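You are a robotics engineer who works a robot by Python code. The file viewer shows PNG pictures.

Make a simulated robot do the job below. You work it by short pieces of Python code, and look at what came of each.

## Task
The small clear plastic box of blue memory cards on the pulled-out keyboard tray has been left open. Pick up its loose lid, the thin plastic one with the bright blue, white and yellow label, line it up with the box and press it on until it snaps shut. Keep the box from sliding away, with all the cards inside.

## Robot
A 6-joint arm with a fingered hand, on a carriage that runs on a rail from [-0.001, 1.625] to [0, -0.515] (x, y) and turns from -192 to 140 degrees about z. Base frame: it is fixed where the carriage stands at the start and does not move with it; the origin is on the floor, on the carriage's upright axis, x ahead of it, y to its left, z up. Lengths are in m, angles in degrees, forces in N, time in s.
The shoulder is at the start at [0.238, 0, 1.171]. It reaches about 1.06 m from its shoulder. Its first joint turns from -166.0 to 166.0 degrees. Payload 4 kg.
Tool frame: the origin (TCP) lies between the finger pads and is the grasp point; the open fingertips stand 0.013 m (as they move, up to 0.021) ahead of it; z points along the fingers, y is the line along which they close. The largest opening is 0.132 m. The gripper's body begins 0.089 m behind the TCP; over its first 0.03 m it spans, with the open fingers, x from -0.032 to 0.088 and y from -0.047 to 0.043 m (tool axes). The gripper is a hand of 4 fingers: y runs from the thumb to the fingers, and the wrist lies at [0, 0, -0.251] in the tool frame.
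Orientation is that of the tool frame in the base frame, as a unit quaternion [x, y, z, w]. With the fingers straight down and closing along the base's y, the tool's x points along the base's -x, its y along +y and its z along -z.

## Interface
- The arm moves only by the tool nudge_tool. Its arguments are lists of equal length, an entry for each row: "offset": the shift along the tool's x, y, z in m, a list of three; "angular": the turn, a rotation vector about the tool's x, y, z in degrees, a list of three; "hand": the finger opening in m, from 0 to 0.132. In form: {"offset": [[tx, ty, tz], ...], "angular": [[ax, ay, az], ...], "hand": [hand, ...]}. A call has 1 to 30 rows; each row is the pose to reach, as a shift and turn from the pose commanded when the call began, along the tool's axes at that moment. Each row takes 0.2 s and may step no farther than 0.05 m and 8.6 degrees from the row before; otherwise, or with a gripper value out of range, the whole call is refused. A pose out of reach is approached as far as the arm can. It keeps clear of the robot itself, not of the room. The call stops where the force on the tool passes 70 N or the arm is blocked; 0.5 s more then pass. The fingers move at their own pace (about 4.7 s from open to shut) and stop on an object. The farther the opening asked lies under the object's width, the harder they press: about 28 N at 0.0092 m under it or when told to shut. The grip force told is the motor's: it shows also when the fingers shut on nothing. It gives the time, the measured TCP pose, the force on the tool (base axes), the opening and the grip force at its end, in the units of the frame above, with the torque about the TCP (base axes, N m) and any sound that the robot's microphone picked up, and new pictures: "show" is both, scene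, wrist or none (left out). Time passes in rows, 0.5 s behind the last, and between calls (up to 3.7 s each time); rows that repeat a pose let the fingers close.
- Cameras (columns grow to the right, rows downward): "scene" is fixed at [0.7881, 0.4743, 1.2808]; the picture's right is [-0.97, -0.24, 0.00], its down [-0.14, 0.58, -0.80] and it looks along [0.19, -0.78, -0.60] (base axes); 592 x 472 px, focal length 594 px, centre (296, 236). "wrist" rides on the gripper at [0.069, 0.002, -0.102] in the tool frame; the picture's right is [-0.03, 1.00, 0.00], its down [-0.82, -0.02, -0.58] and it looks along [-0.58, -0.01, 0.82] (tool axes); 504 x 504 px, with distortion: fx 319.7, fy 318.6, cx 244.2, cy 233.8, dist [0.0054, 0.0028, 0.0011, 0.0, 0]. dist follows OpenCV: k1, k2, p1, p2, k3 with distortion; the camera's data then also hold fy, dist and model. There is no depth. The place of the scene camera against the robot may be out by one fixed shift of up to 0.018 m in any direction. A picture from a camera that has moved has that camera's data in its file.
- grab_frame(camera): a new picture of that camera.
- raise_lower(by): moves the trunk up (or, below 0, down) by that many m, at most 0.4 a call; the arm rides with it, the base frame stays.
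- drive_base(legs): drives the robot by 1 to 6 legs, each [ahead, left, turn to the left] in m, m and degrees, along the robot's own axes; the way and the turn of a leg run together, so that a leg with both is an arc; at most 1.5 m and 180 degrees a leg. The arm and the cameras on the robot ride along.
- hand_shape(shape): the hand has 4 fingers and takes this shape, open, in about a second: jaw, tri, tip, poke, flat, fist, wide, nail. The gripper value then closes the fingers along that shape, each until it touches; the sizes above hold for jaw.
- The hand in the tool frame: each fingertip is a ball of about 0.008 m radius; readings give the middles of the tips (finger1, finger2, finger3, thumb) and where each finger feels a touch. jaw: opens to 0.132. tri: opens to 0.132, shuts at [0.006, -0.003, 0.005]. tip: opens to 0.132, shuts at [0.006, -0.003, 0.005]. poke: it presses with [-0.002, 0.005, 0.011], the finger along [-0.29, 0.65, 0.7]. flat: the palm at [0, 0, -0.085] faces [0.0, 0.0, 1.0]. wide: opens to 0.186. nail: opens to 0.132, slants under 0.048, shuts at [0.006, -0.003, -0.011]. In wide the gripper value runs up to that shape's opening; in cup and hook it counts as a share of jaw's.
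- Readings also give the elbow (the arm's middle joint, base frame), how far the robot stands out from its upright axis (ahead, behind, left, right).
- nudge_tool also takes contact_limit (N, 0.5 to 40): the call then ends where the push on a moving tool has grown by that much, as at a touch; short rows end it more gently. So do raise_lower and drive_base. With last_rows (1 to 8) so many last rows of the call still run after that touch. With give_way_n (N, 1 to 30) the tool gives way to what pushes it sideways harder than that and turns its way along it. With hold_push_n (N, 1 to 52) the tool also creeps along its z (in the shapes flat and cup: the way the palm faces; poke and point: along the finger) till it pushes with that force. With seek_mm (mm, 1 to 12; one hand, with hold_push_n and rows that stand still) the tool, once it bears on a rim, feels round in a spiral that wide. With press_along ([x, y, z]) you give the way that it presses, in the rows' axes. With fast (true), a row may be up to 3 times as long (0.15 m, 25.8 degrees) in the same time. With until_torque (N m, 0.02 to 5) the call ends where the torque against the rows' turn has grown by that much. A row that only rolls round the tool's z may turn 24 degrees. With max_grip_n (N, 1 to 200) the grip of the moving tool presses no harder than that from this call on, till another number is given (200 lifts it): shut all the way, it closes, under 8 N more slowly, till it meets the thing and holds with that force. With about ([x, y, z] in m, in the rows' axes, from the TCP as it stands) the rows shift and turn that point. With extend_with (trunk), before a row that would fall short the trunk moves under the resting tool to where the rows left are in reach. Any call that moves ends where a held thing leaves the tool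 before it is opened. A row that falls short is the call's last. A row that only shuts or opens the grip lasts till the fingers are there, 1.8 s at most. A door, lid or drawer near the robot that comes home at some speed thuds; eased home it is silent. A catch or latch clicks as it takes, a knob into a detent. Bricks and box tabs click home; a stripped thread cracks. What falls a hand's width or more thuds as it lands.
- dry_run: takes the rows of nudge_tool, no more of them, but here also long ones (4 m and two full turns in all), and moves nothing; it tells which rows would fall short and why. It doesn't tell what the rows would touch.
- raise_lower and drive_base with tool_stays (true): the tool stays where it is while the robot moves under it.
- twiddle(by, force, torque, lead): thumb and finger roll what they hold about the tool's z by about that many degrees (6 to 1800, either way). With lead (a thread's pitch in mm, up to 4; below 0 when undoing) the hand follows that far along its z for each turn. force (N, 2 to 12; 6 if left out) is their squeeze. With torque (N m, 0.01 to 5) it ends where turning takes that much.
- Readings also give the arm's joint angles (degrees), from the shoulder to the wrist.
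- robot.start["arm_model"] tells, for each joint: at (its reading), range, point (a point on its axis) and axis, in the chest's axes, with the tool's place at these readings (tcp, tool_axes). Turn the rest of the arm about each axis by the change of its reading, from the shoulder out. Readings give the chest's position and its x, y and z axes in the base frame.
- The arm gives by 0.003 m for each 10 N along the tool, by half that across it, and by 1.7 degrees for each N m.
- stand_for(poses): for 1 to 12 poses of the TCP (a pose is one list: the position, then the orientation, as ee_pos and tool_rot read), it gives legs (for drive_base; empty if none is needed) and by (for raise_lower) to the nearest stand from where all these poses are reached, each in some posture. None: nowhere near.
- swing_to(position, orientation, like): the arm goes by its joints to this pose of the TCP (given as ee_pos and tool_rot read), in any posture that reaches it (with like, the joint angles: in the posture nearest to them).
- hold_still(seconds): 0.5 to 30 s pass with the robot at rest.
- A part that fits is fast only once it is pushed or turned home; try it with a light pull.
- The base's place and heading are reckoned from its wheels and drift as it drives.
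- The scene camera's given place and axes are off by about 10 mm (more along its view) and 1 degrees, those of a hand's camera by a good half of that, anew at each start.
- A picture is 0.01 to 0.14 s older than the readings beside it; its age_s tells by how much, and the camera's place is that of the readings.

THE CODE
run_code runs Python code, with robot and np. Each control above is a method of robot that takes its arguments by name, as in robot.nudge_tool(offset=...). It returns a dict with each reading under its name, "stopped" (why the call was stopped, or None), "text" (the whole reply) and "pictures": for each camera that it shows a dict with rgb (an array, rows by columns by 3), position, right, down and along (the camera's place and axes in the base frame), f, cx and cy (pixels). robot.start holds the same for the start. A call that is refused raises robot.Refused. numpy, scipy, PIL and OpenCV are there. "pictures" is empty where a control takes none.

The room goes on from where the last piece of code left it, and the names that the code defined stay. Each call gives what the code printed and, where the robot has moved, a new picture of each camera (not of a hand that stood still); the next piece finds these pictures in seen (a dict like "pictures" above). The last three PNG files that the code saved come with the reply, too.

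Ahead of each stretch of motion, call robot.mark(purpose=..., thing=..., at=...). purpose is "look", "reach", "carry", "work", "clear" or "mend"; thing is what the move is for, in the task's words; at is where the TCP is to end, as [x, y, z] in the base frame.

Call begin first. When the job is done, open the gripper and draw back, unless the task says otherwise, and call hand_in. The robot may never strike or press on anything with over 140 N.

Request:
begin()

```text
The code runs in /workdir/runs/start0.
clock: 0.0
ee_pos: [0.7443, -0.4918, 0.9522]
tool_rot: [0.0, 1.0, 0.0, 0.001]
ft_force: [0.8, 0.9, -0.8]
ft_torque: [-0.03, -0.01, -0.02]
width: 0.1317
grasp_force: 0.0
shape: jaw
fingertips: [[0.0182, 0.0738, 0.0052], [-0.0181, 0.0738, 0.0051], [-0.0176, -0.0737, 0.005], [0.0174, -0.0741, 0.005]]
joint angles: [44.1, 55.1, 0.0, 68.8, 0.0, 56.1, -134.1]
elbow: [0.5036, -0.2582, 1.3803]
trunk travel left (down, up): [-0.487, 0.142]
robot x, y, heading: [0.0007, -0.0003, -0.1]
stands out: [0.806, 0.3, 1.855, 0.745]
chest position: [0.2382, -0.0008, 1.1695]
chest axes: [[1.0, 0.0, 0.0], [0.0, 1.0, 0.0], [0.0, 0.0, 1.0]]
at 0 s; pictures: scene, wrist
```

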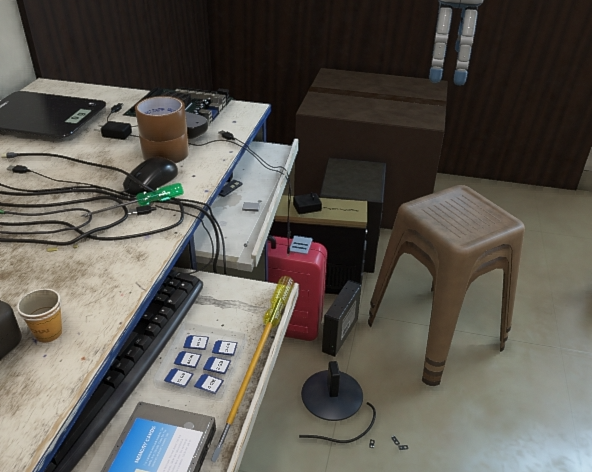

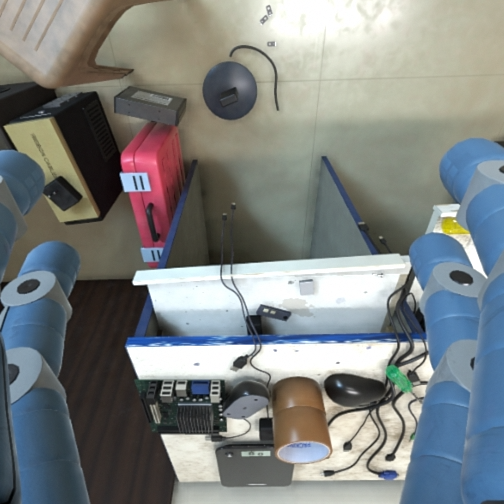

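```python
import numpy as np, cv2
from PIL import Image
s=robot.start
for k,v in s.items():
    if k not in('pictures',): print(k, v)
for c,p in s['pictures'].items():
    print(c,{k:v for k,v in p.items() if k!='rgb'})
im=s['pictures']['scene']['rgb']
Image.fromarray(im[260:472,80:320]).resize((1200,1060),Image.BICUBIC).save('a.png')
```

```text
stopped None
text clock: 0.0
ee_pos: [0.7443, -0.4918, 0.9522]
tool_rot: [0.0, 1.0, 0.0, 0.001]
ft_force: [0.8, 0.9, -0.8]
ft_torque: [-0.03, -0.01, -0.02]
width: 0.1317
grasp_force: 0.0
shape: jaw
fingertips: [[0.0182, 0.0738, 0.0052], [-0.0181, 0.0738, 0.0051], [-0.0176, -0.0737, 0.005], [0.0174, -0.0741, 0.005]]
joint angles: [44.1, 55.1, 0.0, 68.8, 0.0, 56.1, -134.1]
elbow: [0.5036, -0.2582, 1.3803]
trunk travel left (down, up): [-0.487, 0.142]
robot x, y, heading: [0.0007, -0.0003, -0.1]
stands out: [0.806, 0.3, 1.855, 0.745]
chest position: [0.2382, -0.0008, 1.1695]
chest axes: [[1.0, 0.0, 0.0], [0.0, 1.0, 0.0], [0.0, 0.0, 1.0]]
clock 0.0
ee_pos [0.7443, -0.4918, 0.9522]
tool_rot [0.0, 1.0, 0.0, 0.001]
ft_force [0.8, 0.9, -0.8]
ft_torque [-0.03, -0.01, -0.02]
width 0.1317
grasp_force 0.0
shape jaw
fingertips [[0.0182, 0.0738, 0.0052], [-0.0181, 0.0738, 0.0051], [-0.0176, -0.0737, 0.005], [0.0174, -0.0741, 0.005]]
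joint angles [44.1, 55.1, 0.0, 68.8, 0.0, 56.1, -134.1]
elbow [0.5036, -0.2582, 1.3803]
trunk travel left (down, up) [-0.487, 0.142]
robot x, y, heading [0.0007, -0.0003, -0.1]
stands out [0.806, 0.3, 1.855, 0.745]
chest position [0.2382, -0.0008, 1.1695]
chest axes [[1.0, 0.0, 0.0], [0.0, 1.0, 0.0], [0.0, 0.0, 1.0]]
arm_model {'at': [44.12, 55.15, 0.0, 68.76, -0.01, 56.09, -134.12], 'range': [[-164.0, 164.0], [-84.0, 118.0], [0.0, 0.0], [2.0, 147.0], [-164.0, 164.0], [-115.0, 115.0], [-172.0, 172.0]], 'point': [[0.0, 0.0, -0.1625], [0.0, 0.0, 0.0], [0.0749, -0.0727, 0.0727], [0.2662, -0.2582, 0.2094], [0.3539, -0.3433, 0.1756], [0.5062, -0.491, 0.0329], [0.5062, -0.491, -0.0371]], 'axis': [[0.0, 0.0, -1.0], [0.6962, 0.7178, 0.0], [0.0, 0.0, 0.0], [0.6962, 0.7178, 0.0], [0.5958, -0.5778, -0.5578], [0.6962, 0.7179, -0.0001], [0.0, -0.0001, -1.0]], 'slides': [False, False, False, False, False, False, False], 'tcp': [0.5062, -0.491, -0.2184], 'tool_axes': [[-1.0, -0.0001, 0.0], [-0.0001, 1.0, -0.0001], [0.0, -0.0001, -1.0]]}
scene {'position': array([0.7881, 0.4743, 1.2808]), 'right': array([-0.9718, -0.2359,  0.    ]), 'down': array([-0.1419,  0.5847, -0.7987]), 'along': array([ 0.1884, -0.7762, -0.6017]), 'f': 593.7, 'cx': 296.0, 'cy': 236.0, 'age_s': 0.128}
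wrist {'position': array([ 0.6766, -0.4888,  1.055 ]), 'right': array([ 0.0267,  0.9997, -0.0016]), 'down': array([ 0.816 , -0.0209,  0.5777]), 'along': array([ 0.5775, -0.0168, -0.8162]), 'f': 319.7, 'cx': 244.2, 'cy': 233.8, 'fy': 318.6, 'dist': array([0.0054, 0.0028, 0.0011, 0.    , 0.    ]), 'model': 'radial', 'age_s': 0.114}
at 0 s; pictures: a.png
```

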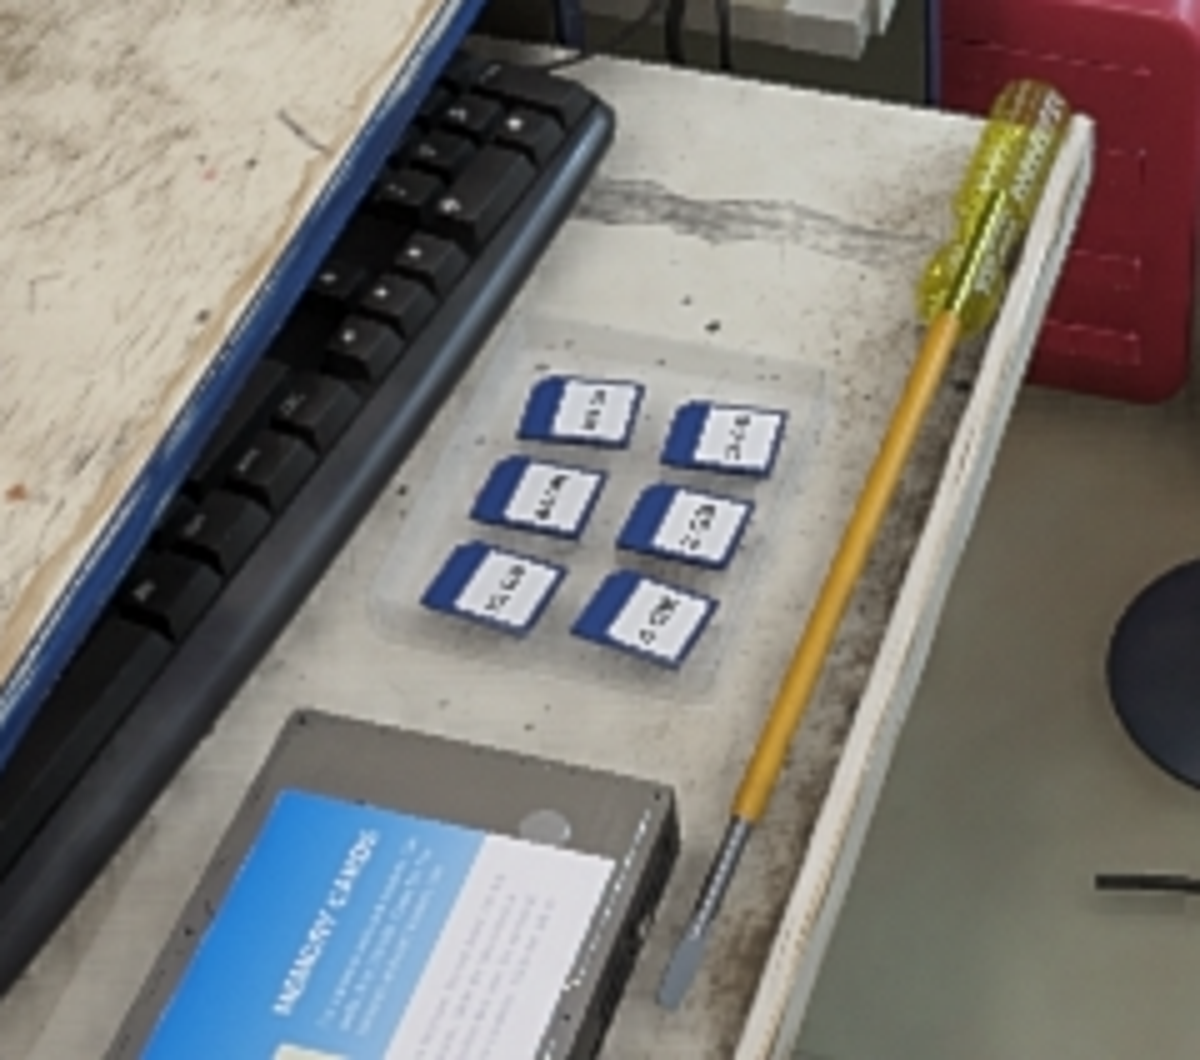

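```python
from scipy.spatial.transform import Rotation as Rot
def ray(p,u,v):
    f=p['f'];fy=p.get('fy',f)
    if 'dist' in p:
        K=np.array([[f,0,p['cx']],[0,fy,p['cy']],[0,0,1.]])
        x,y=cv2.undistortPoints(np.array([[[u,v]]],float),K,np.array(p['dist'],float))[0,0]
    else: x,y=(u-p['cx'])/f,(v-p['cy'])/fy
    d=np.array(p['along'])+x*np.array(p['right'])+y*np.array(p['down'])
    return np.array(p['position']),d/np.linalg.norm(d)
def onz(p,u,v,z):
    o,d=ray(p,u,v); return o+d*(z-o[2])/d[2]
def proj(p,P):
    P=np.atleast_2d(P)-np.array(p['position'])
    c=np.stack([P@p['right'],P@p['down'],P@p['along']],1)
    f=p['f'];fy=p.get('fy',f)
    K=np.array([[f,0,p['cx']],[0,fy,p['cy']],[0,0,1.]])
    return cv2.projectPoints(c,np.zeros(3),np.zeros(3),K,np.array(p.get('dist',np.zeros(5)),float))[0][:,0]
def tri(obs):
    A=np.zeros((3,3));b=np.zeros(3);rs=[]
    for p,u,v in obs:
        o,d=ray(p,u,v);M=np.eye(3)-np.outer(d,d);A+=M;b+=M@o;rs.append((o,d))
    X=np.linalg.solve(A,b)
    return X,[np.linalg.norm(np.cross(X-o,d)) for o,d in rs]
def crop(p,x0,y0,x1,y1,k,name,grid=10,stretch=False):
    im=p['rgb'] if isinstance(p,dict) else p
    c=im[y0:y1,x0:x1].astype(np.float32)
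    if stretch:
        lo,hi=stretch; c=np.clip((c-lo)/(hi-lo)*255,0,255)
    c=cv2.resize(c,None,fx=k,fy=k,interpolation=cv2.INTER_CUBIC).clip(0,255).astype(np.uint8).copy()
    if grid:
        for x in range((x0+grid-1)//grid*grid,x1,grid):
            X=int((x-x0+.5)*k);cv2.line(c,(X,0),(X,8),(255,0,0),1)
            if x%(2*grid)==0: cv2.putText(c,str(x),(X-14,22),0,.45,(255,0,0),1)
        for y in range((y0+grid-1)//grid*grid,y1,grid):
            Y=int((y-y0+.5)*k);cv2.line(c,(0,Y),(8,Y),(255,0,0),1)
            if y%(2*grid)==0: cv2.putText(c,str(y),(10,Y+5),0,.45,(255,0,0),1)
    Image.fromarray(c).save(name); return c
S0=s['pictures']['scene'];W0=s['pictures']['wrist']
fr=[robot.grab_frame(camera='scene') for i in range(10)]
print(fr[0].keys())
Savg=np.mean([f['pictures']['scene']['rgb'].astype(np.float32) for f in fr],0)
crop(Savg,150,310,260,410,10,'a.png',stretch=(100,200))
crop(Savg,90,390,230,472,8,'b.png')
crop(W0,380,180,504,330,7,'c.png')
```

```text
dict_keys(['stopped', 'text', 'taken', 'pictures'])
at 0 s; pictures: a.png, b.png, c.png
```

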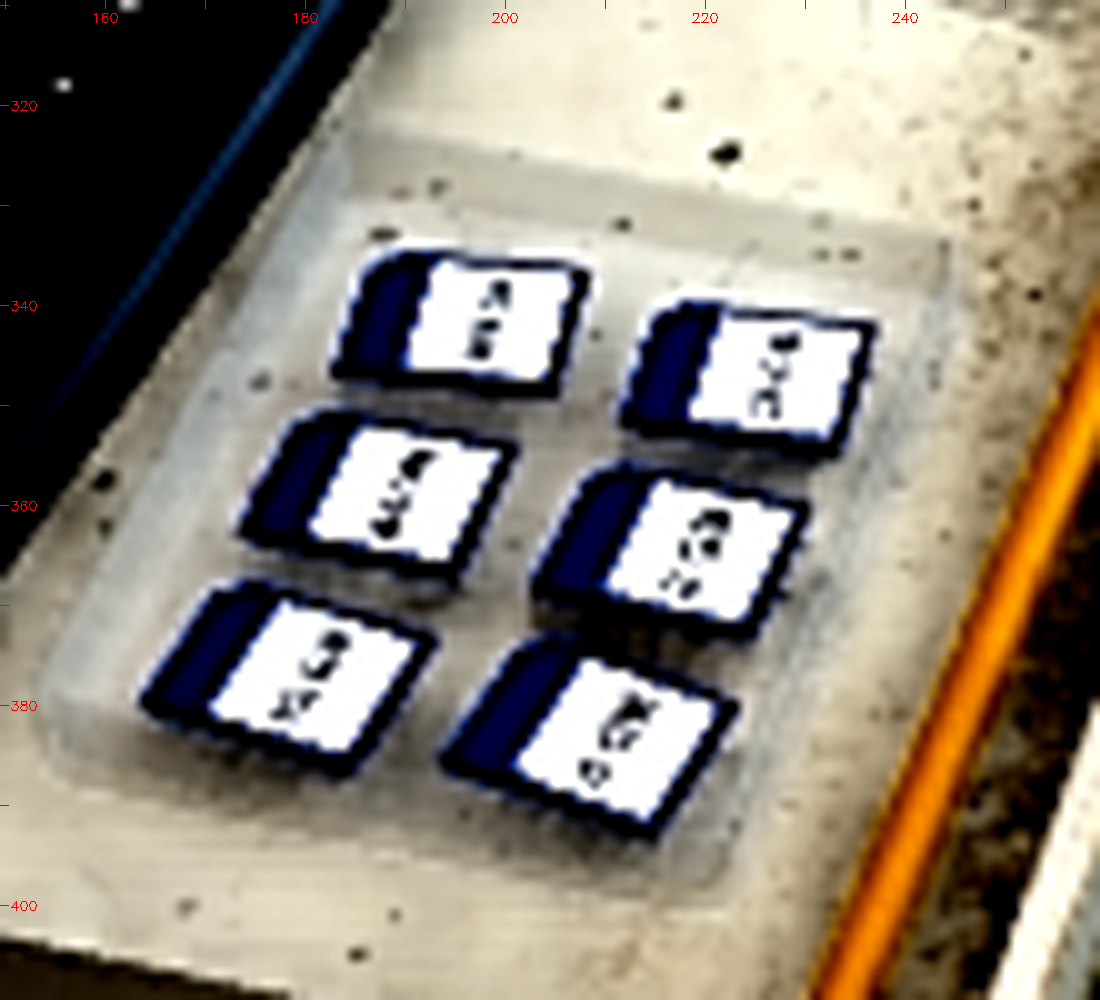

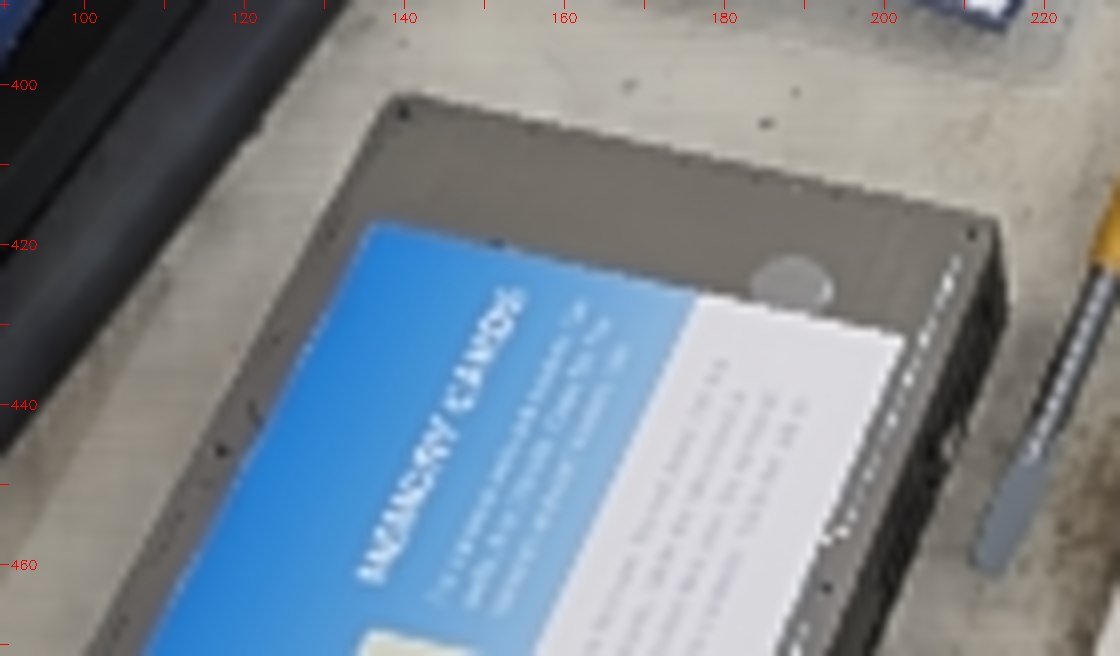

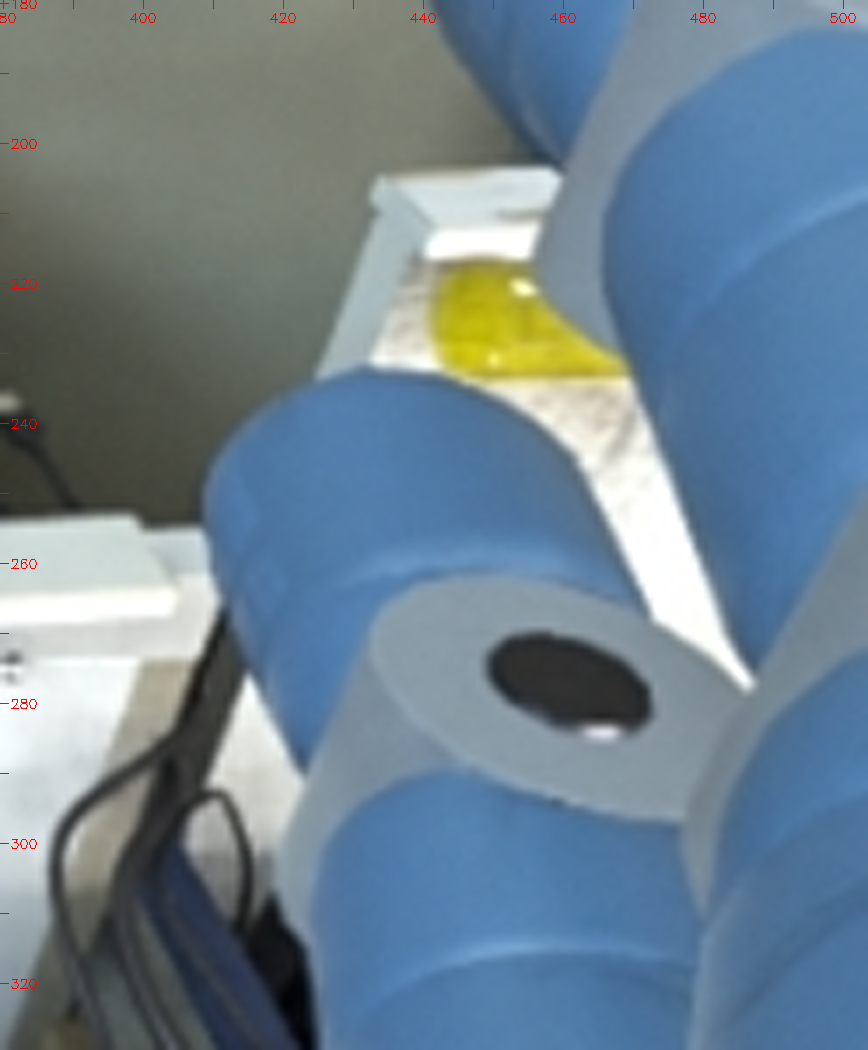

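```python
np.set_printoptions(precision=4,suppress=True)
print('tray lip corner',tri([(S0,297,283.5),(W0,434.5,205)]))
print('handle end',tri([(S0,286,279),(W0,441.5,224)]))
print('desk corner',tri([(S0,270.5,104),(W0,126,344)]))
print('tape top',tri([(S0,160,105),(W0,303,451)]))
for z in (0.62,0.64,0.66,0.68):
    c=[onz(S0,*uv,z) for uv in [(193.3,385.5),(215,393.2),(223.3,379.8)]]
    c2=[onz(S0,*uv,z) for uv in [(163.3,380),(184.5,386.7),(193.3,372.7)]]
    print(z,'card',np.linalg.norm(c[0]-c[1]),np.linalg.norm(c[2]-c[1]),np.linalg.norm(c2[0]-c2[1]),np.linalg.norm(c2[2]-c2[1]))
    b=np.array([onz(S0,*uv,z+.012) for uv in [(183,321),(246,333),(222,394),(152,380)]])
    print(b, b.mean(0))
    l=np.array([onz(S0,*uv,z+.03) for uv in [(136,417),(202.5,431.5),(138.5,401),(214,416.5)]]);print(l)
```

```text
tray lip corner (array([ 0.94  , -0.2136,  0.6443]), [np.float64(0.015805192188289643), np.float64(0.015805192188289255)])
handle end (array([ 0.9591, -0.204 ,  0.6605]), [np.float64(0.011822875480886477), np.float64(0.011822875480886515)])
desk corner (array([ 1.1307, -0.6989,  0.7254]), [np.float64(9.263820453554555e-05), np.float64(9.263820453559422e-05)])
tape top (array([ 1.2489, -0.4117,  0.8394]), [np.float64(0.0014518342491963501), np.float64(0.0014518342491963104)])
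0.62 card 0.03414006970114638 0.024797623389320633 0.03350536775897707 0.026169597521863146
[[ 1.108  -0.1125  0.632 ]
 [ 1.007  -0.1112  0.632 ]
 [ 1.0046  0.0032  0.632 ]
 [ 1.106   0.0035  0.632 ]] [ 1.0564 -0.0542  0.632 ]
[[1.0919 0.0755 0.65  ]
 [1.0031 0.0756 0.65  ]
 [1.0996 0.0522 0.65  ]
 [0.9969 0.0516 0.65  ]]
0.64 card 0.03310677461333941 0.024047089993760117 0.03249128277837887 0.02537753948548721
[[ 1.0981 -0.0944  0.652 ]
 [ 1.0003 -0.0932  0.652 ]
 [ 0.998   0.0178  0.652 ]
 [ 1.0962  0.018   0.652 ]] [ 1.0481 -0.0379  0.652 ]
[[1.0823 0.0881 0.67  ]
 [0.9963 0.0883 0.67  ]
 [1.0897 0.0656 0.67  ]
 [0.9902 0.065  0.67  ]]
0.66 card 0.032073479525532224 0.02329655659819952 0.03147719779778022 0.02458548144911113
[[ 1.0883 -0.0763  0.672 ]
 [ 0.9935 -0.0751  0.672 ]
 [ 0.9913  0.0323  0.672 ]
 [ 1.0864  0.0325  0.672 ]] [ 1.0399 -0.0217  0.672 ]
[[1.0726 0.1008 0.69  ]
 [0.9895 0.1009 0.69  ]
 [1.0799 0.079  0.69  ]
 [0.9836 0.0784 0.69  ]]
0.68 card 0.03104018443772513 0.022546023202638994 0.030463112817181573 0.02379342341273516
[[ 1.0784 -0.0582  0.692 ]
 [ 0.9868 -0.0571  0.692 ]
 [ 0.9846  0.0468  0.692 ]
 [ 1.0766  0.0471  0.692 ]] [ 1.0316 -0.0054  0.692 ]
[[1.063  0.1134 0.71  ]
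 [0.9826 0.1135 0.71  ]
 [1.07   0.0924 0.71  ]
 [0.977  0.0918 0.71  ]]
at 0 s; pictures: none, as the robot has not moved
```

```python
q0=[0,1,0,0]
for poses in ([[1.04,0.15,0.69]+q0,[1.045,-0.03,0.66]+q0],[[1.04,0.15,0.69]+q0,[1.045,-0.03,0.66]+q0,[1.04,0.15,0.8]+q0,[1.045,-0.03,0.8]+q0],[[1.045,-0.03,0.66]+q0],[[1.08,-0.03,0.66]+q0],[[1.0,-0.03,0.8]+q0]):
    try:
        r=robot.stand_for(poses=poses);print(r['text'])
    except robot.Refused as e: print('ref',e)
for u,v in [(270.5,104),(200,225),(150,295),(100,370),(38,465)]:
    print([onz(S0,u,v,z) for z in (0.73,0.75)])
```

```text
legs: []
by: -0.2
legs: []
by: -0.2
legs: []
by: -0.2
legs: []
by: -0.3
legs: []
by: -0.2
[array([ 1.128 , -0.6894,  0.73  ]), array([ 1.1156, -0.6472,  0.75  ])]
[array([ 1.1149, -0.2285,  0.73  ]), array([ 1.103, -0.203,  0.75 ])]
[array([ 1.1223, -0.0595,  0.73  ]), array([ 1.1102, -0.0401,  0.75  ])]
[array([1.1242, 0.0754, 0.73  ]), array([1.112 , 0.0899, 0.75  ])]
[array([1.1247, 0.203 , 0.73  ]), array([1.1125, 0.2128, 0.75  ])]
at 0 s; pictures: scene, wrist
```

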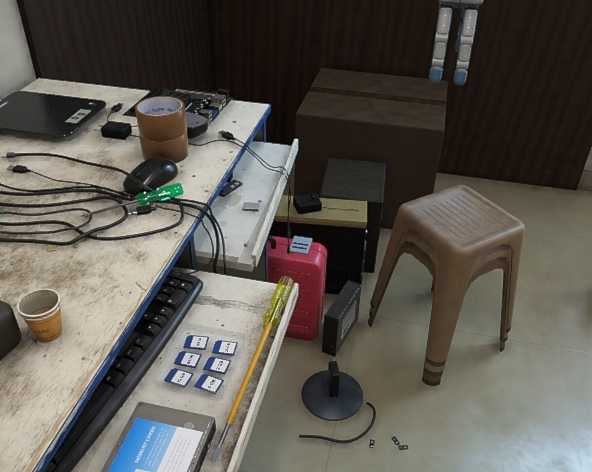

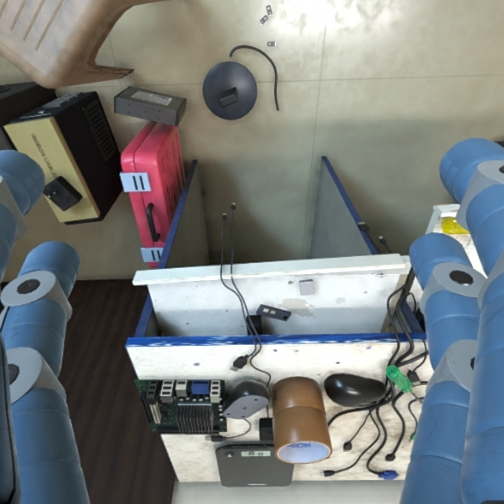

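```python
last=dict(s)
def brief(r):
    global last
    last=r
    print({k:r.get(k) for k in ('stopped','clock','ee_pos','tool_rot','ft_force','ft_torque','width','grasp_force')})
    for l in r['text'].split('\n'):
        if not any(l.startswith(k) for k in ('clock','ee_pos','tool_rot','ft_force','ft_torque','width','grasp_force','stands out','chest axes','robot x','elbow','shape')): print('   ',l)
def rows_to(pos,R=None,hand=None,step=0.04,astep=7,n=None,smooth=True,frm=None):
    p0=np.array(last['ee_pos']) if frm is None else np.array(frm[0]);R0=Rot.from_quat(last['tool_rot']) if frm is None else frm[1]
    d=R0.inv().apply(np.array(pos)-p0)
    rv=np.zeros(3) if R is None else (R0.inv()*R).as_rotvec(degrees=True)
    k=1.5 if smooth else 1
    if n is None: n=int(max(2,np.ceil(k*np.linalg.norm(d)/step),np.ceil(k*np.linalg.norm(rv)/astep)))
    t=np.arange(1,n+1)/n
    if smooth: t=t*t*(3-2*t)
    return dict(offset=[(d*a).tolist() for a in t],angular=[(rv*a).tolist() for a in t],hand=[float(hand)]*n)
RD=Rot.from_quat([0,1,0,0])
robot.mark(purpose='reach',thing='loose lid with the blue, white and yellow label',at=[1.035,0.15,0.69])
r=robot.raise_lower(by=-0.27,tool_stays=True);brief(r)
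rows=rows_to([1.02,-0.06,0.79],RD,0.132,step=0.045)
print(len(rows['hand']),robot.dry_run(**rows)['text'])
```

```text
{'stopped': None, 'clock': 4.4, 'ee_pos': [0.7449, -0.4909, 0.9534], 'tool_rot': [0.0, 1.0, 0.0, 0.001], 'ft_force': [-0.4, 0.4, -0.8], 'ft_torque': [-0.02, -0.01, -0.01], 'width': 0.1317, 'grasp_force': 0.1}
    fingertips: [[0.0182, 0.0738, 0.0052], [-0.0181, 0.0738, 0.0051], [-0.0176, -0.0737, 0.005], [0.0174, -0.0741, 0.005]]
    joint angles: [49.1, 34.3, 0.0, 65.7, 0.0, 80.0, -139.2]
    trunk travel left (down, up): [-0.217, 0.412]
    chest position: [0.3198, -0.0014, 0.9028]
18 every row is in reach
fingertips at the last pose, as now bent (base frame): [[1.001, 0.014, 0.784], [1.037, 0.014, 0.784], [1.037, -0.134, 0.784], [1.001, -0.134, 0.784]]
at 4 s; pictures: scene, wrist
```

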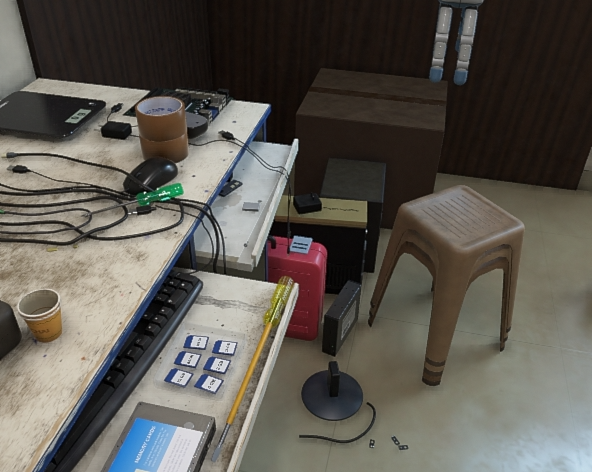

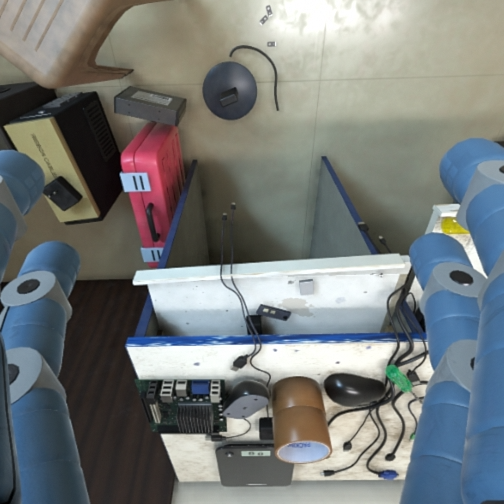

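```python
def snap(cam='wrist',n=8):
    fr=[robot.grab_frame(camera=cam)['pictures'][cam] for i in range(n)]
    p=dict(fr[-1]);p['rgb']=np.mean([f['rgb'].astype(np.float32) for f in fr],0)
    p['ee']=np.array(last['ee_pos']);p['q']=np.array(last['tool_rot']);p['tips']=np.array(last['fingertips'])
    return p
rows=rows_to([1.02,-0.06,0.78],RD,0.132,step=0.045)
r=robot.nudge_tool(**rows);brief(r)
W1=snap();S1=snap('scene')
crop(W1,0,0,504,504,2,'a.png',grid=20)
```

```text
{'stopped': None, 'clock': 8.5, 'ee_pos': [1.0191, -0.0594, 0.7793], 'tool_rot': [0.0, 1.0, 0.0, 0.001], 'ft_force': [-0.1, -0.2, 0.8], 'ft_torque': [-0.02, -0.01, -0.04], 'width': 0.1317, 'grasp_force': 0.1}
    fingertips: [[0.0182, 0.0738, 0.0052], [-0.0181, 0.0738, 0.0051], [-0.0176, -0.0737, 0.005], [0.0174, -0.0741, 0.005]]
    joint angles: [4.9, 48.6, 0.0, 66.6, 0.0, 64.9, -94.9]
    joints allow a turn about the tool's z of: [260.0, -70.0]
    trunk travel left (down, up): [-0.217, 0.412]
    chest position: [0.3198, -0.0014, 0.9029]
at 8 s; pictures: scene, wrist, a.png
```

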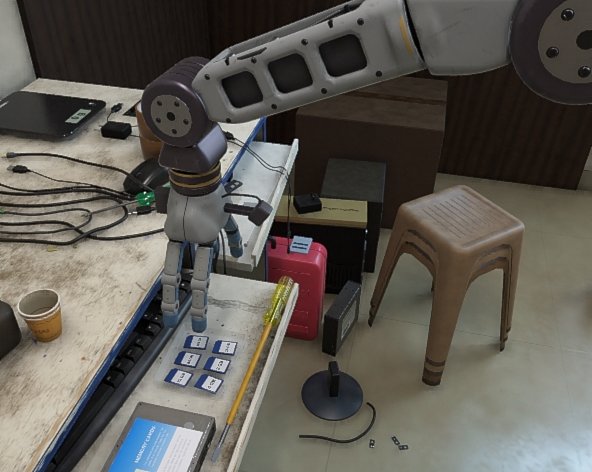

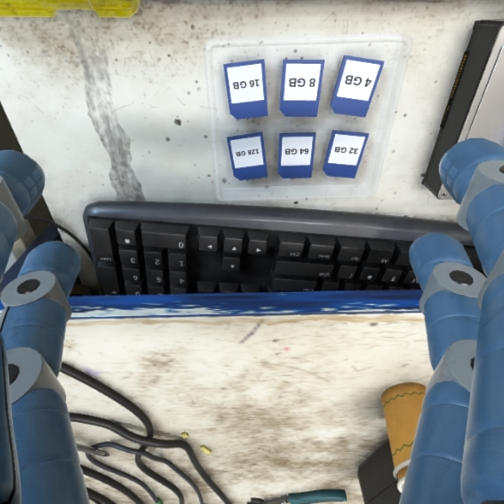

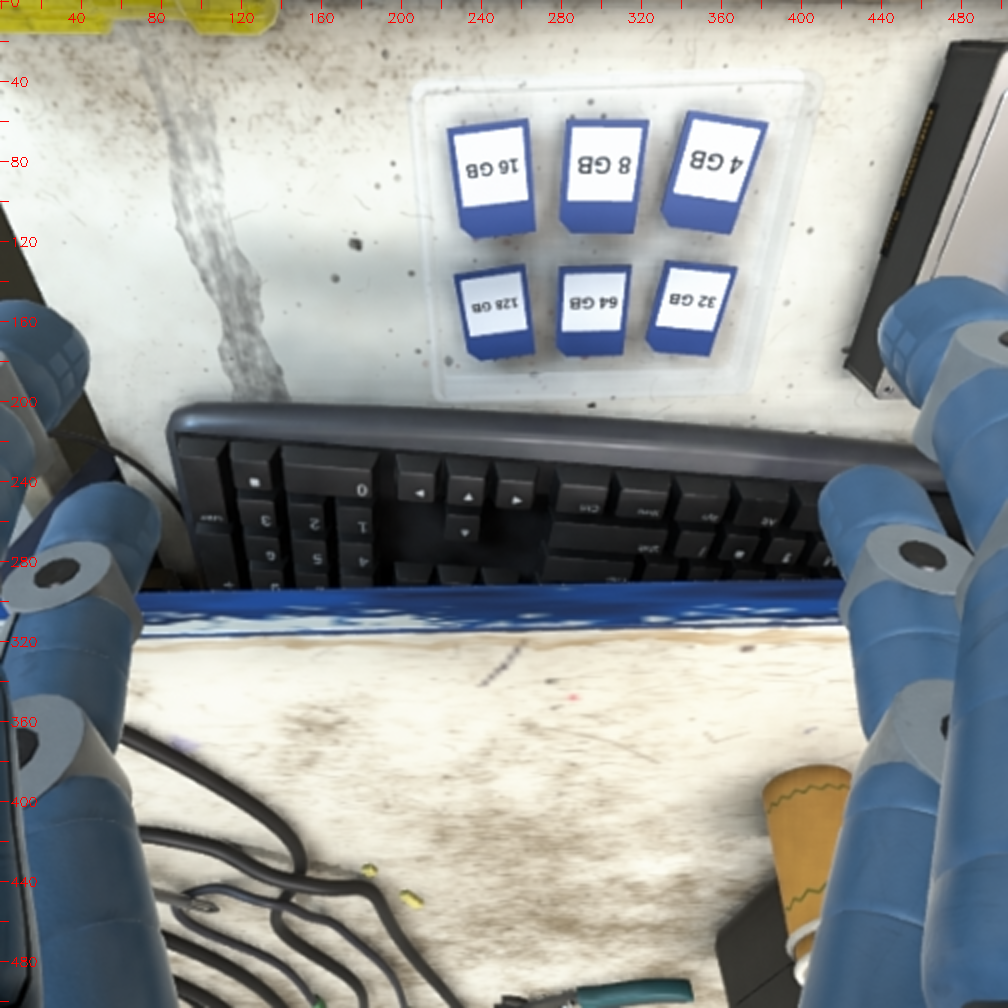

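```python
crop(W1,190,20,430,215,5,'a.png',stretch=(150,250))
print({k:v for k,v in W1.items() if k!='rgb'})
for z in (0.65,0.66,0.67):
    c=np.array([onz(W1,*uv,z) for uv in [(283,59.3),(324.3,59.8),(317,116.5),(279.5,116.3)]])
    print(z,np.linalg.norm(c[0]-c[1]),np.linalg.norm(c[2]-c[1]))
    b=np.array([onz(W1,*uv,z+.01) for uv in [(204,39),(413,33),(375,197),(216,201)]]);print(b,b.mean(0))
print(tri([(W1,177.5,121.5),(S0,222,324.7)]))
```

```text
{'position': array([ 0.9502, -0.0576,  0.8802]), 'right': array([0.0256, 0.9997, 0.0008]), 'down': array([ 0.8168, -0.0213,  0.5765]), 'along': array([ 0.5763, -0.0142, -0.8172]), 'f': 319.7, 'cx': 244.2, 'cy': 233.8, 'fy': 318.6, 'dist': array([0.0054, 0.0028, 0.0011, 0.    , 0.    ]), 'model': 'radial', 'age_s': 0.11, 'ee': array([ 1.0191, -0.0594,  0.7793]), 'q': array([0.   , 1.   , 0.   , 0.001]), 'tips': array([[ 0.0182,  0.0738,  0.0052],
       [-0.0181,  0.0738,  0.0051],
       [-0.0176, -0.0737,  0.005 ],
       [ 0.0174, -0.0741,  0.005 ]])}
0.65 0.026265336095223645 0.03510336980962385
[[ 0.9641 -0.0815  0.66  ]
 [ 0.9644  0.0405  0.66  ]
 [ 1.0729  0.0413  0.66  ]
 [ 1.0733 -0.0828  0.66  ]] [ 1.0187 -0.0206  0.66  ]
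0.66 0.025124357116282563 0.03357846234613024
[[ 0.9635 -0.0804  0.67  ]
 [ 0.9638  0.036   0.67  ]
 [ 1.0673  0.0368  0.67  ]
 [ 1.0677 -0.0816  0.67  ]] [ 1.0156 -0.0223  0.67  ]
0.67 0.02398337813734148 0.03205355488263663
[[ 0.9629 -0.0793  0.68  ]
 [ 0.9631  0.0316  0.68  ]
 [ 1.0618  0.0323  0.68  ]
 [ 1.0621 -0.0805  0.68  ]] [ 1.0125 -0.024   0.68  ]
(array([ 1.0282, -0.1054,  0.6464]), [np.float64(0.012911885716402439), np.float64(0.012911885716402262)])
at 8 s; pictures: a.png
```

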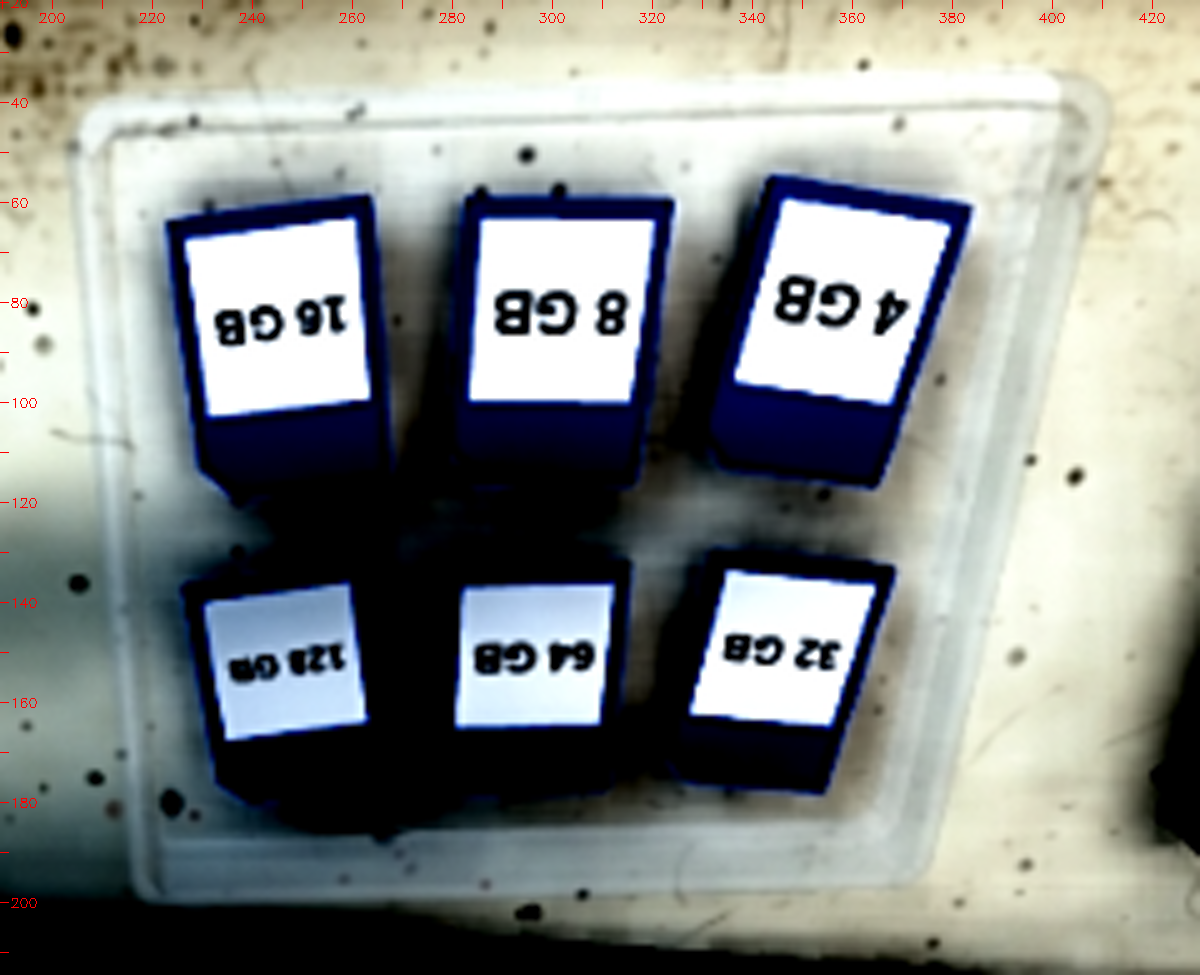

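```python
robot.mark(purpose='reach',thing='loose lid with the blue, white and yellow label',at=[1.01,0.15,0.70])
r=robot.nudge_tool(**rows_to([1.005,0.035,0.77],RD,0.132));brief(r)
W2=snap();S2=snap('scene')
crop(W2,0,0,504,504,2,'a.png',grid=20)
```

```text
{'stopped': None, 'clock': 9.7, 'ee_pos': [1.0042, 0.0339, 0.7693], 'tool_rot': [0.0, 1.0, 0.0, 0.001], 'ft_force': [-0.8, -0.3, 0.0], 'ft_torque': [0.03, -0.04, 0.0], 'width': 0.1317, 'grasp_force': 0.0}
    fingertips: [[0.0182, 0.0738, 0.0052], [-0.0181, 0.0738, 0.0051], [-0.0176, -0.0737, 0.005], [0.0174, -0.0741, 0.005]]
    joint angles: [-2.9, 46.8, 0.0, 71.7, -0.1, 61.5, -87.0]
    joints allow a turn about the tool's z of: [260.0, -80.0]
    trunk travel left (down, up): [-0.217, 0.412]
    chest position: [0.3198, -0.0015, 0.9029]
at 10 s; pictures: scene, wrist, a.png
```

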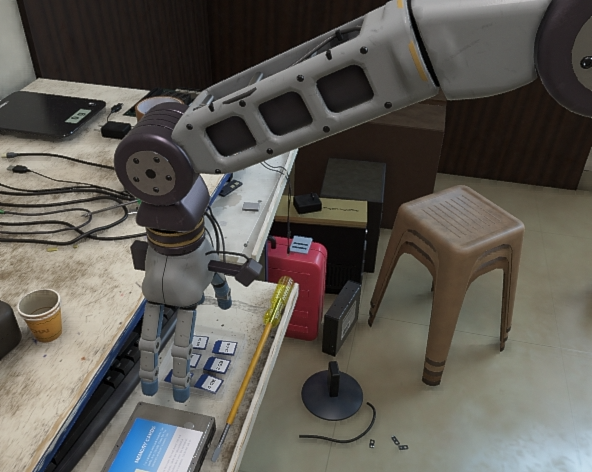

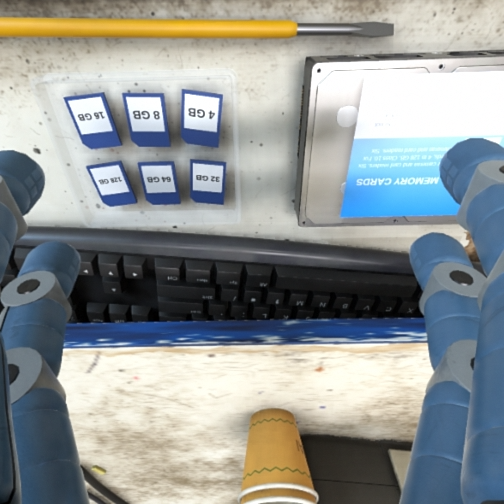

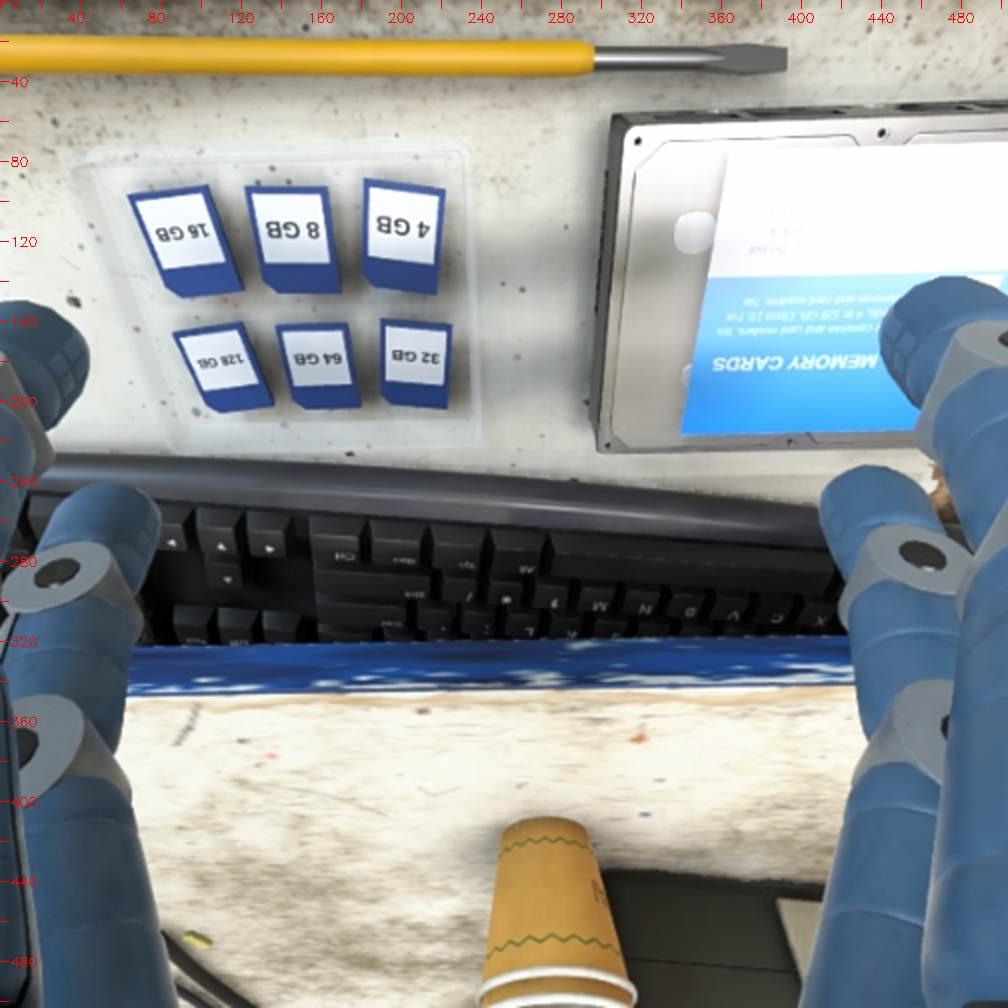

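```python
print(np.array([onz(W2,*uv,0.70) for uv in [(341,217),(363.5,74)]]))
r=robot.nudge_tool(**rows_to([1.005,0.138,0.765],RD,0.132));brief(r)
W3=snap();S3=snap('scene')
crop(W3,0,0,504,504,2,'a.png',grid=20)
crop(W3,90,30,420,250,4,'b.png',grid=10)
```

```text
[[1.0454 0.0945 0.7   ]
 [0.9633 0.093  0.7   ]]
{'stopped': None, 'clock': 10.9, 'ee_pos': [1.0058, 0.1392, 0.7657], 'tool_rot': [0.0, 1.0, 0.0, 0.001], 'ft_force': [-0.3, 0.4, 0.0], 'ft_torque': [0.0, -0.01, 0.01], 'width': 0.1317, 'grasp_force': 0.0}
    fingertips: [[0.0182, 0.0738, 0.0052], [-0.0181, 0.0738, 0.0051], [-0.0176, -0.0737, 0.005], [0.0174, -0.0741, 0.005]]
    joint angles: [-11.5, 49.1, 0.0, 67.6, -0.1, 63.3, -78.4]
    joints allow a turn about the tool's z of: [250.0, -90.0]
    trunk travel left (down, up): [-0.217, 0.412]
    chest position: [0.3198, -0.0015, 0.9029]
at 11 s; pictures: scene, wrist, a.png, b.png
```

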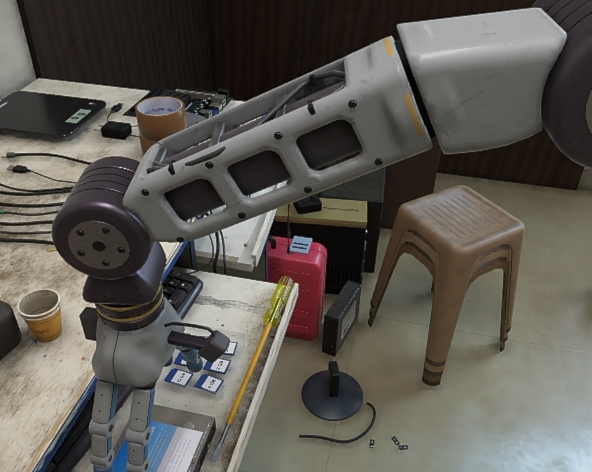

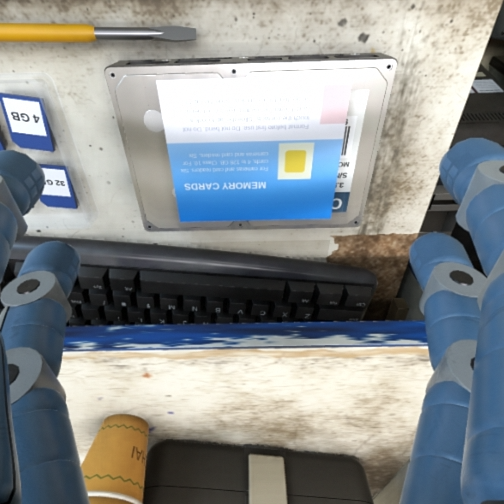

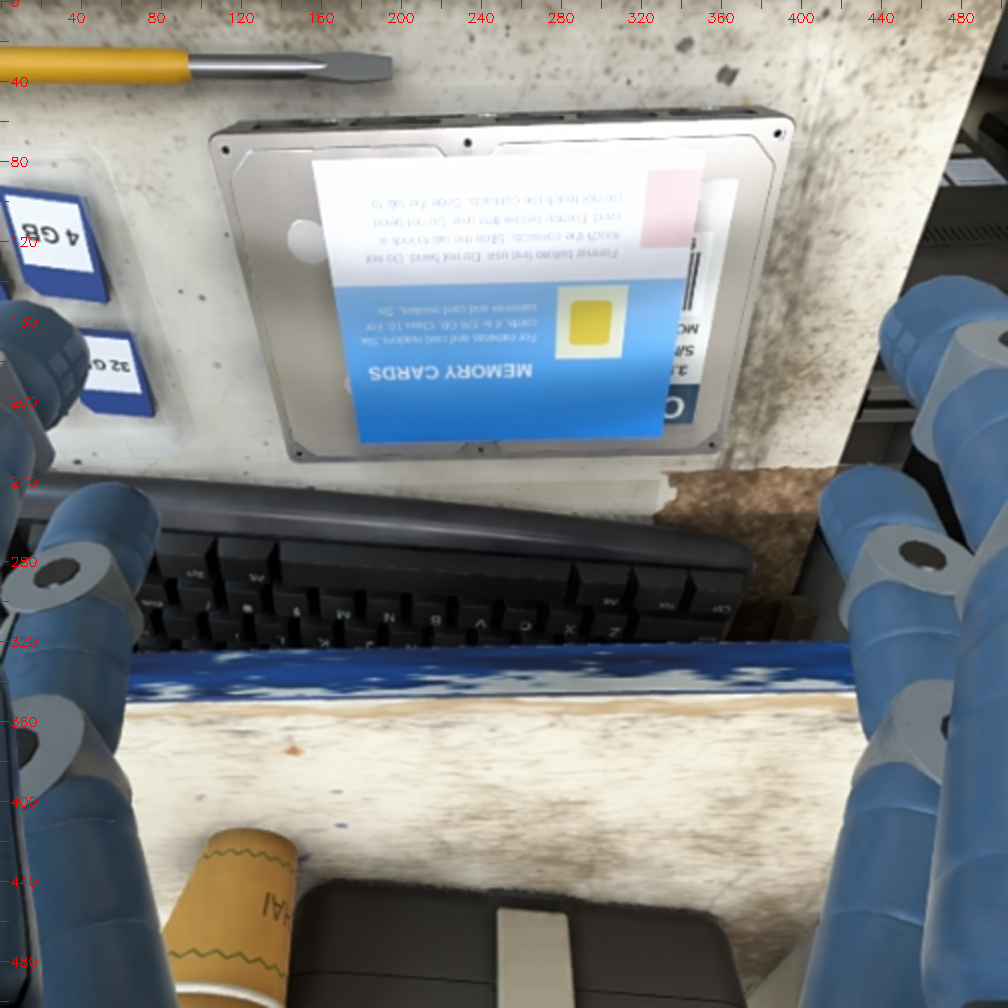

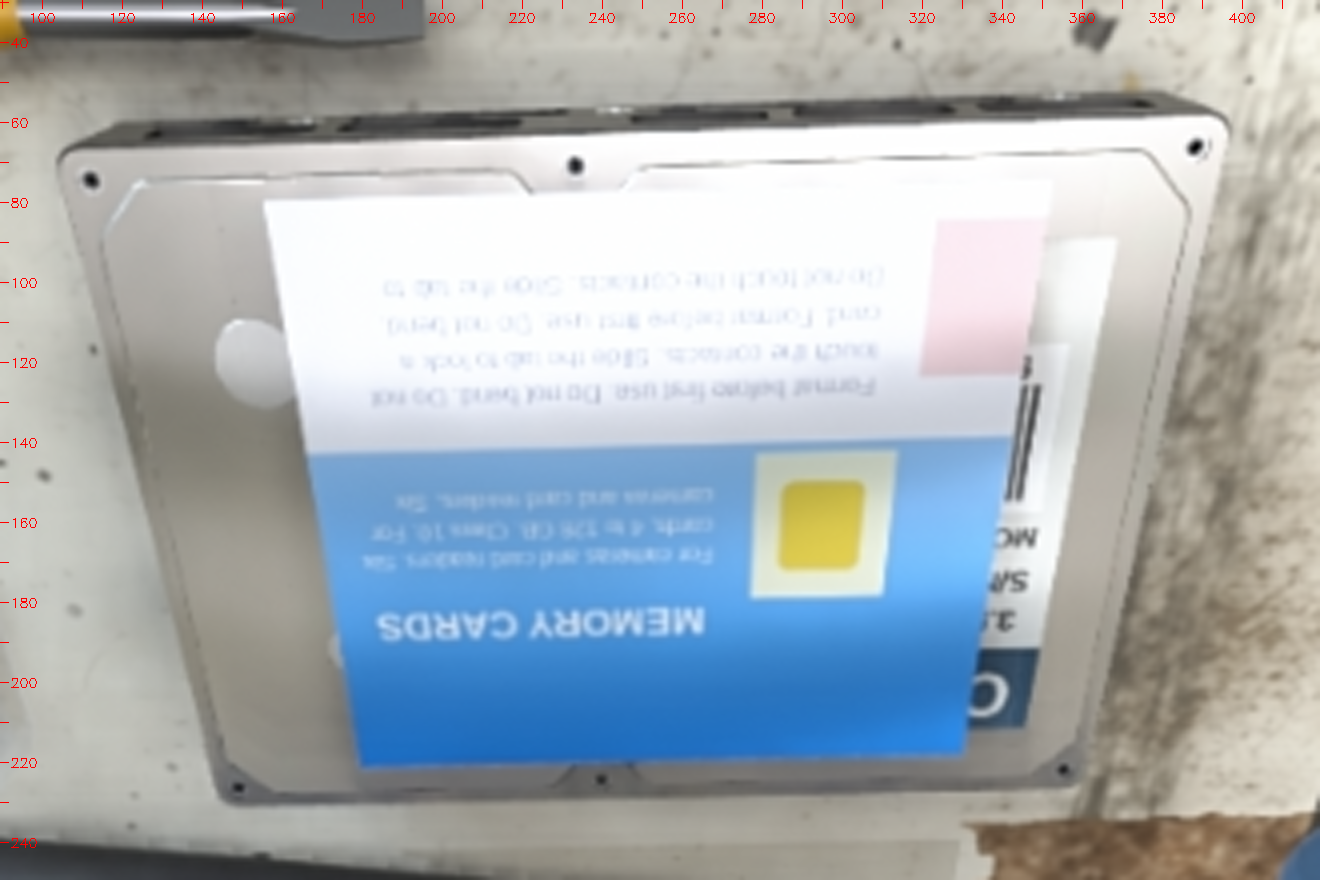

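```python
crop(W2,280,40,504,240,6,'a.png',grid=10)
def enh(p,x0,y0,x1,y1,k,name,sig=6,g=8,grid=10):
    im=p['rgb'].astype(np.float32)
    h=(im-cv2.GaussianBlur(im,(0,0),sig))*g+128
    return crop(np.clip(h,0,255),x0,y0,x1,y1,k,name,grid)
W3=snap(n=24)
enh(W3,90,30,420,250,4,'b.png',4,10)
enh(dict(rgb=Savg),90,390,230,472,8,'c.png',3,10)
def dark(p,u,v,r=3):
    g=p['rgb'].mean(2);u0,v0=int(round(u)),int(round(v))
    for _ in range(3):
        w=g[v0-r:v0+r+1,u0-r:u0+r+1];w=np.clip((w.min()+np.median(w))/2+.2*(np.median(w)-w.min())-w,0,None)
        yy,xx=np.mgrid[v0-r:v0+r+1,u0-r:u0+r+1];u,v=(w*xx).sum()/w.sum(),(w*yy).sum()/w.sum();u0,v0=int(round(u)),int(round(v))
    return p,u,v
print('screw1',tri([dark(W2,318.7,70.3),dark(W3,112.5,74.5)]))
print('screw2',tri([dark(W2,441,66.3),dark(W3,233.5,71)]))
print('screw3',tri([dark(W2,303.7,222,2),dark(W3,149,226.3,2)]))
print('label c',tri([(W2,340.5,217),(W3,179.5,221.3)]))
print('label m',tri([(W2,353,138.2),(W3,166.5,142.7)]))
print('tray spot',tri([dark(W2,260.5,144.3),dark(W3,101,148.5)]))
print('tray spot',tri([dark(W1,404.7,114.7),dark(W2,260.5,144.3)]))
print('tray spot',tri([dark(W1,404.7,114.7),dark(W2,260.5,144.3),dark(W3,101,148.5)]))
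print('tray spot',tri([dark(W1,177.5,121.5,5),dark(W2,37,150.5,5)]))
print('card',tri([(W1,324.3,59.5),(W2,163.5,93.3)]))
```

```text
screw1 (array([0.9634, 0.0734, 0.6884]), [np.float64(0.0005620171794962118), np.float64(0.0005620171794965141)])
screw2 (array([0.9632, 0.135 , 0.6886]), [np.float64(0.0005950002807119726), np.float64(0.0005950002807124263)])
screw3 (array([1.0572, 0.0736, 0.6881]), [np.float64(0.00040005792983972875), np.float64(0.00040005792983954585)])
label c (array([1.0497, 0.0962, 0.694 ]), [np.float64(0.0004180460058234424), np.float64(0.00041804600582339807)])
label m (array([0.9981, 0.096 , 0.6922]), [np.float64(0.0005112380366501907), np.float64(0.0005112380366504747)])
tray spot (array([1.0103, 0.045 , 0.6645]), [np.float64(0.0005812829059187267), np.float64(0.0005812829059186872)])
tray spot (array([1.0091, 0.0449, 0.6663]), [np.float64(5.621691020283479e-05), np.float64(5.6216910202642896e-05)])
tray spot (array([1.0098, 0.0452, 0.6654]), [np.float64(0.0003937632697189768), np.float64(0.0005001835231776368), np.float64(0.0007838120247730565)])
tray spot (array([ 1.0092, -0.1022,  0.6678]), [np.float64(2.2047530303924143e-05), np.float64(2.2047530303891183e-05)])
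card (array([ 0.9752, -0.0121,  0.672 ]), [np.float64(1.1011796113224614e-06), np.float64(1.1011796112949493e-06)])
at 11 s; pictures: a.png, b.png, c.png
```

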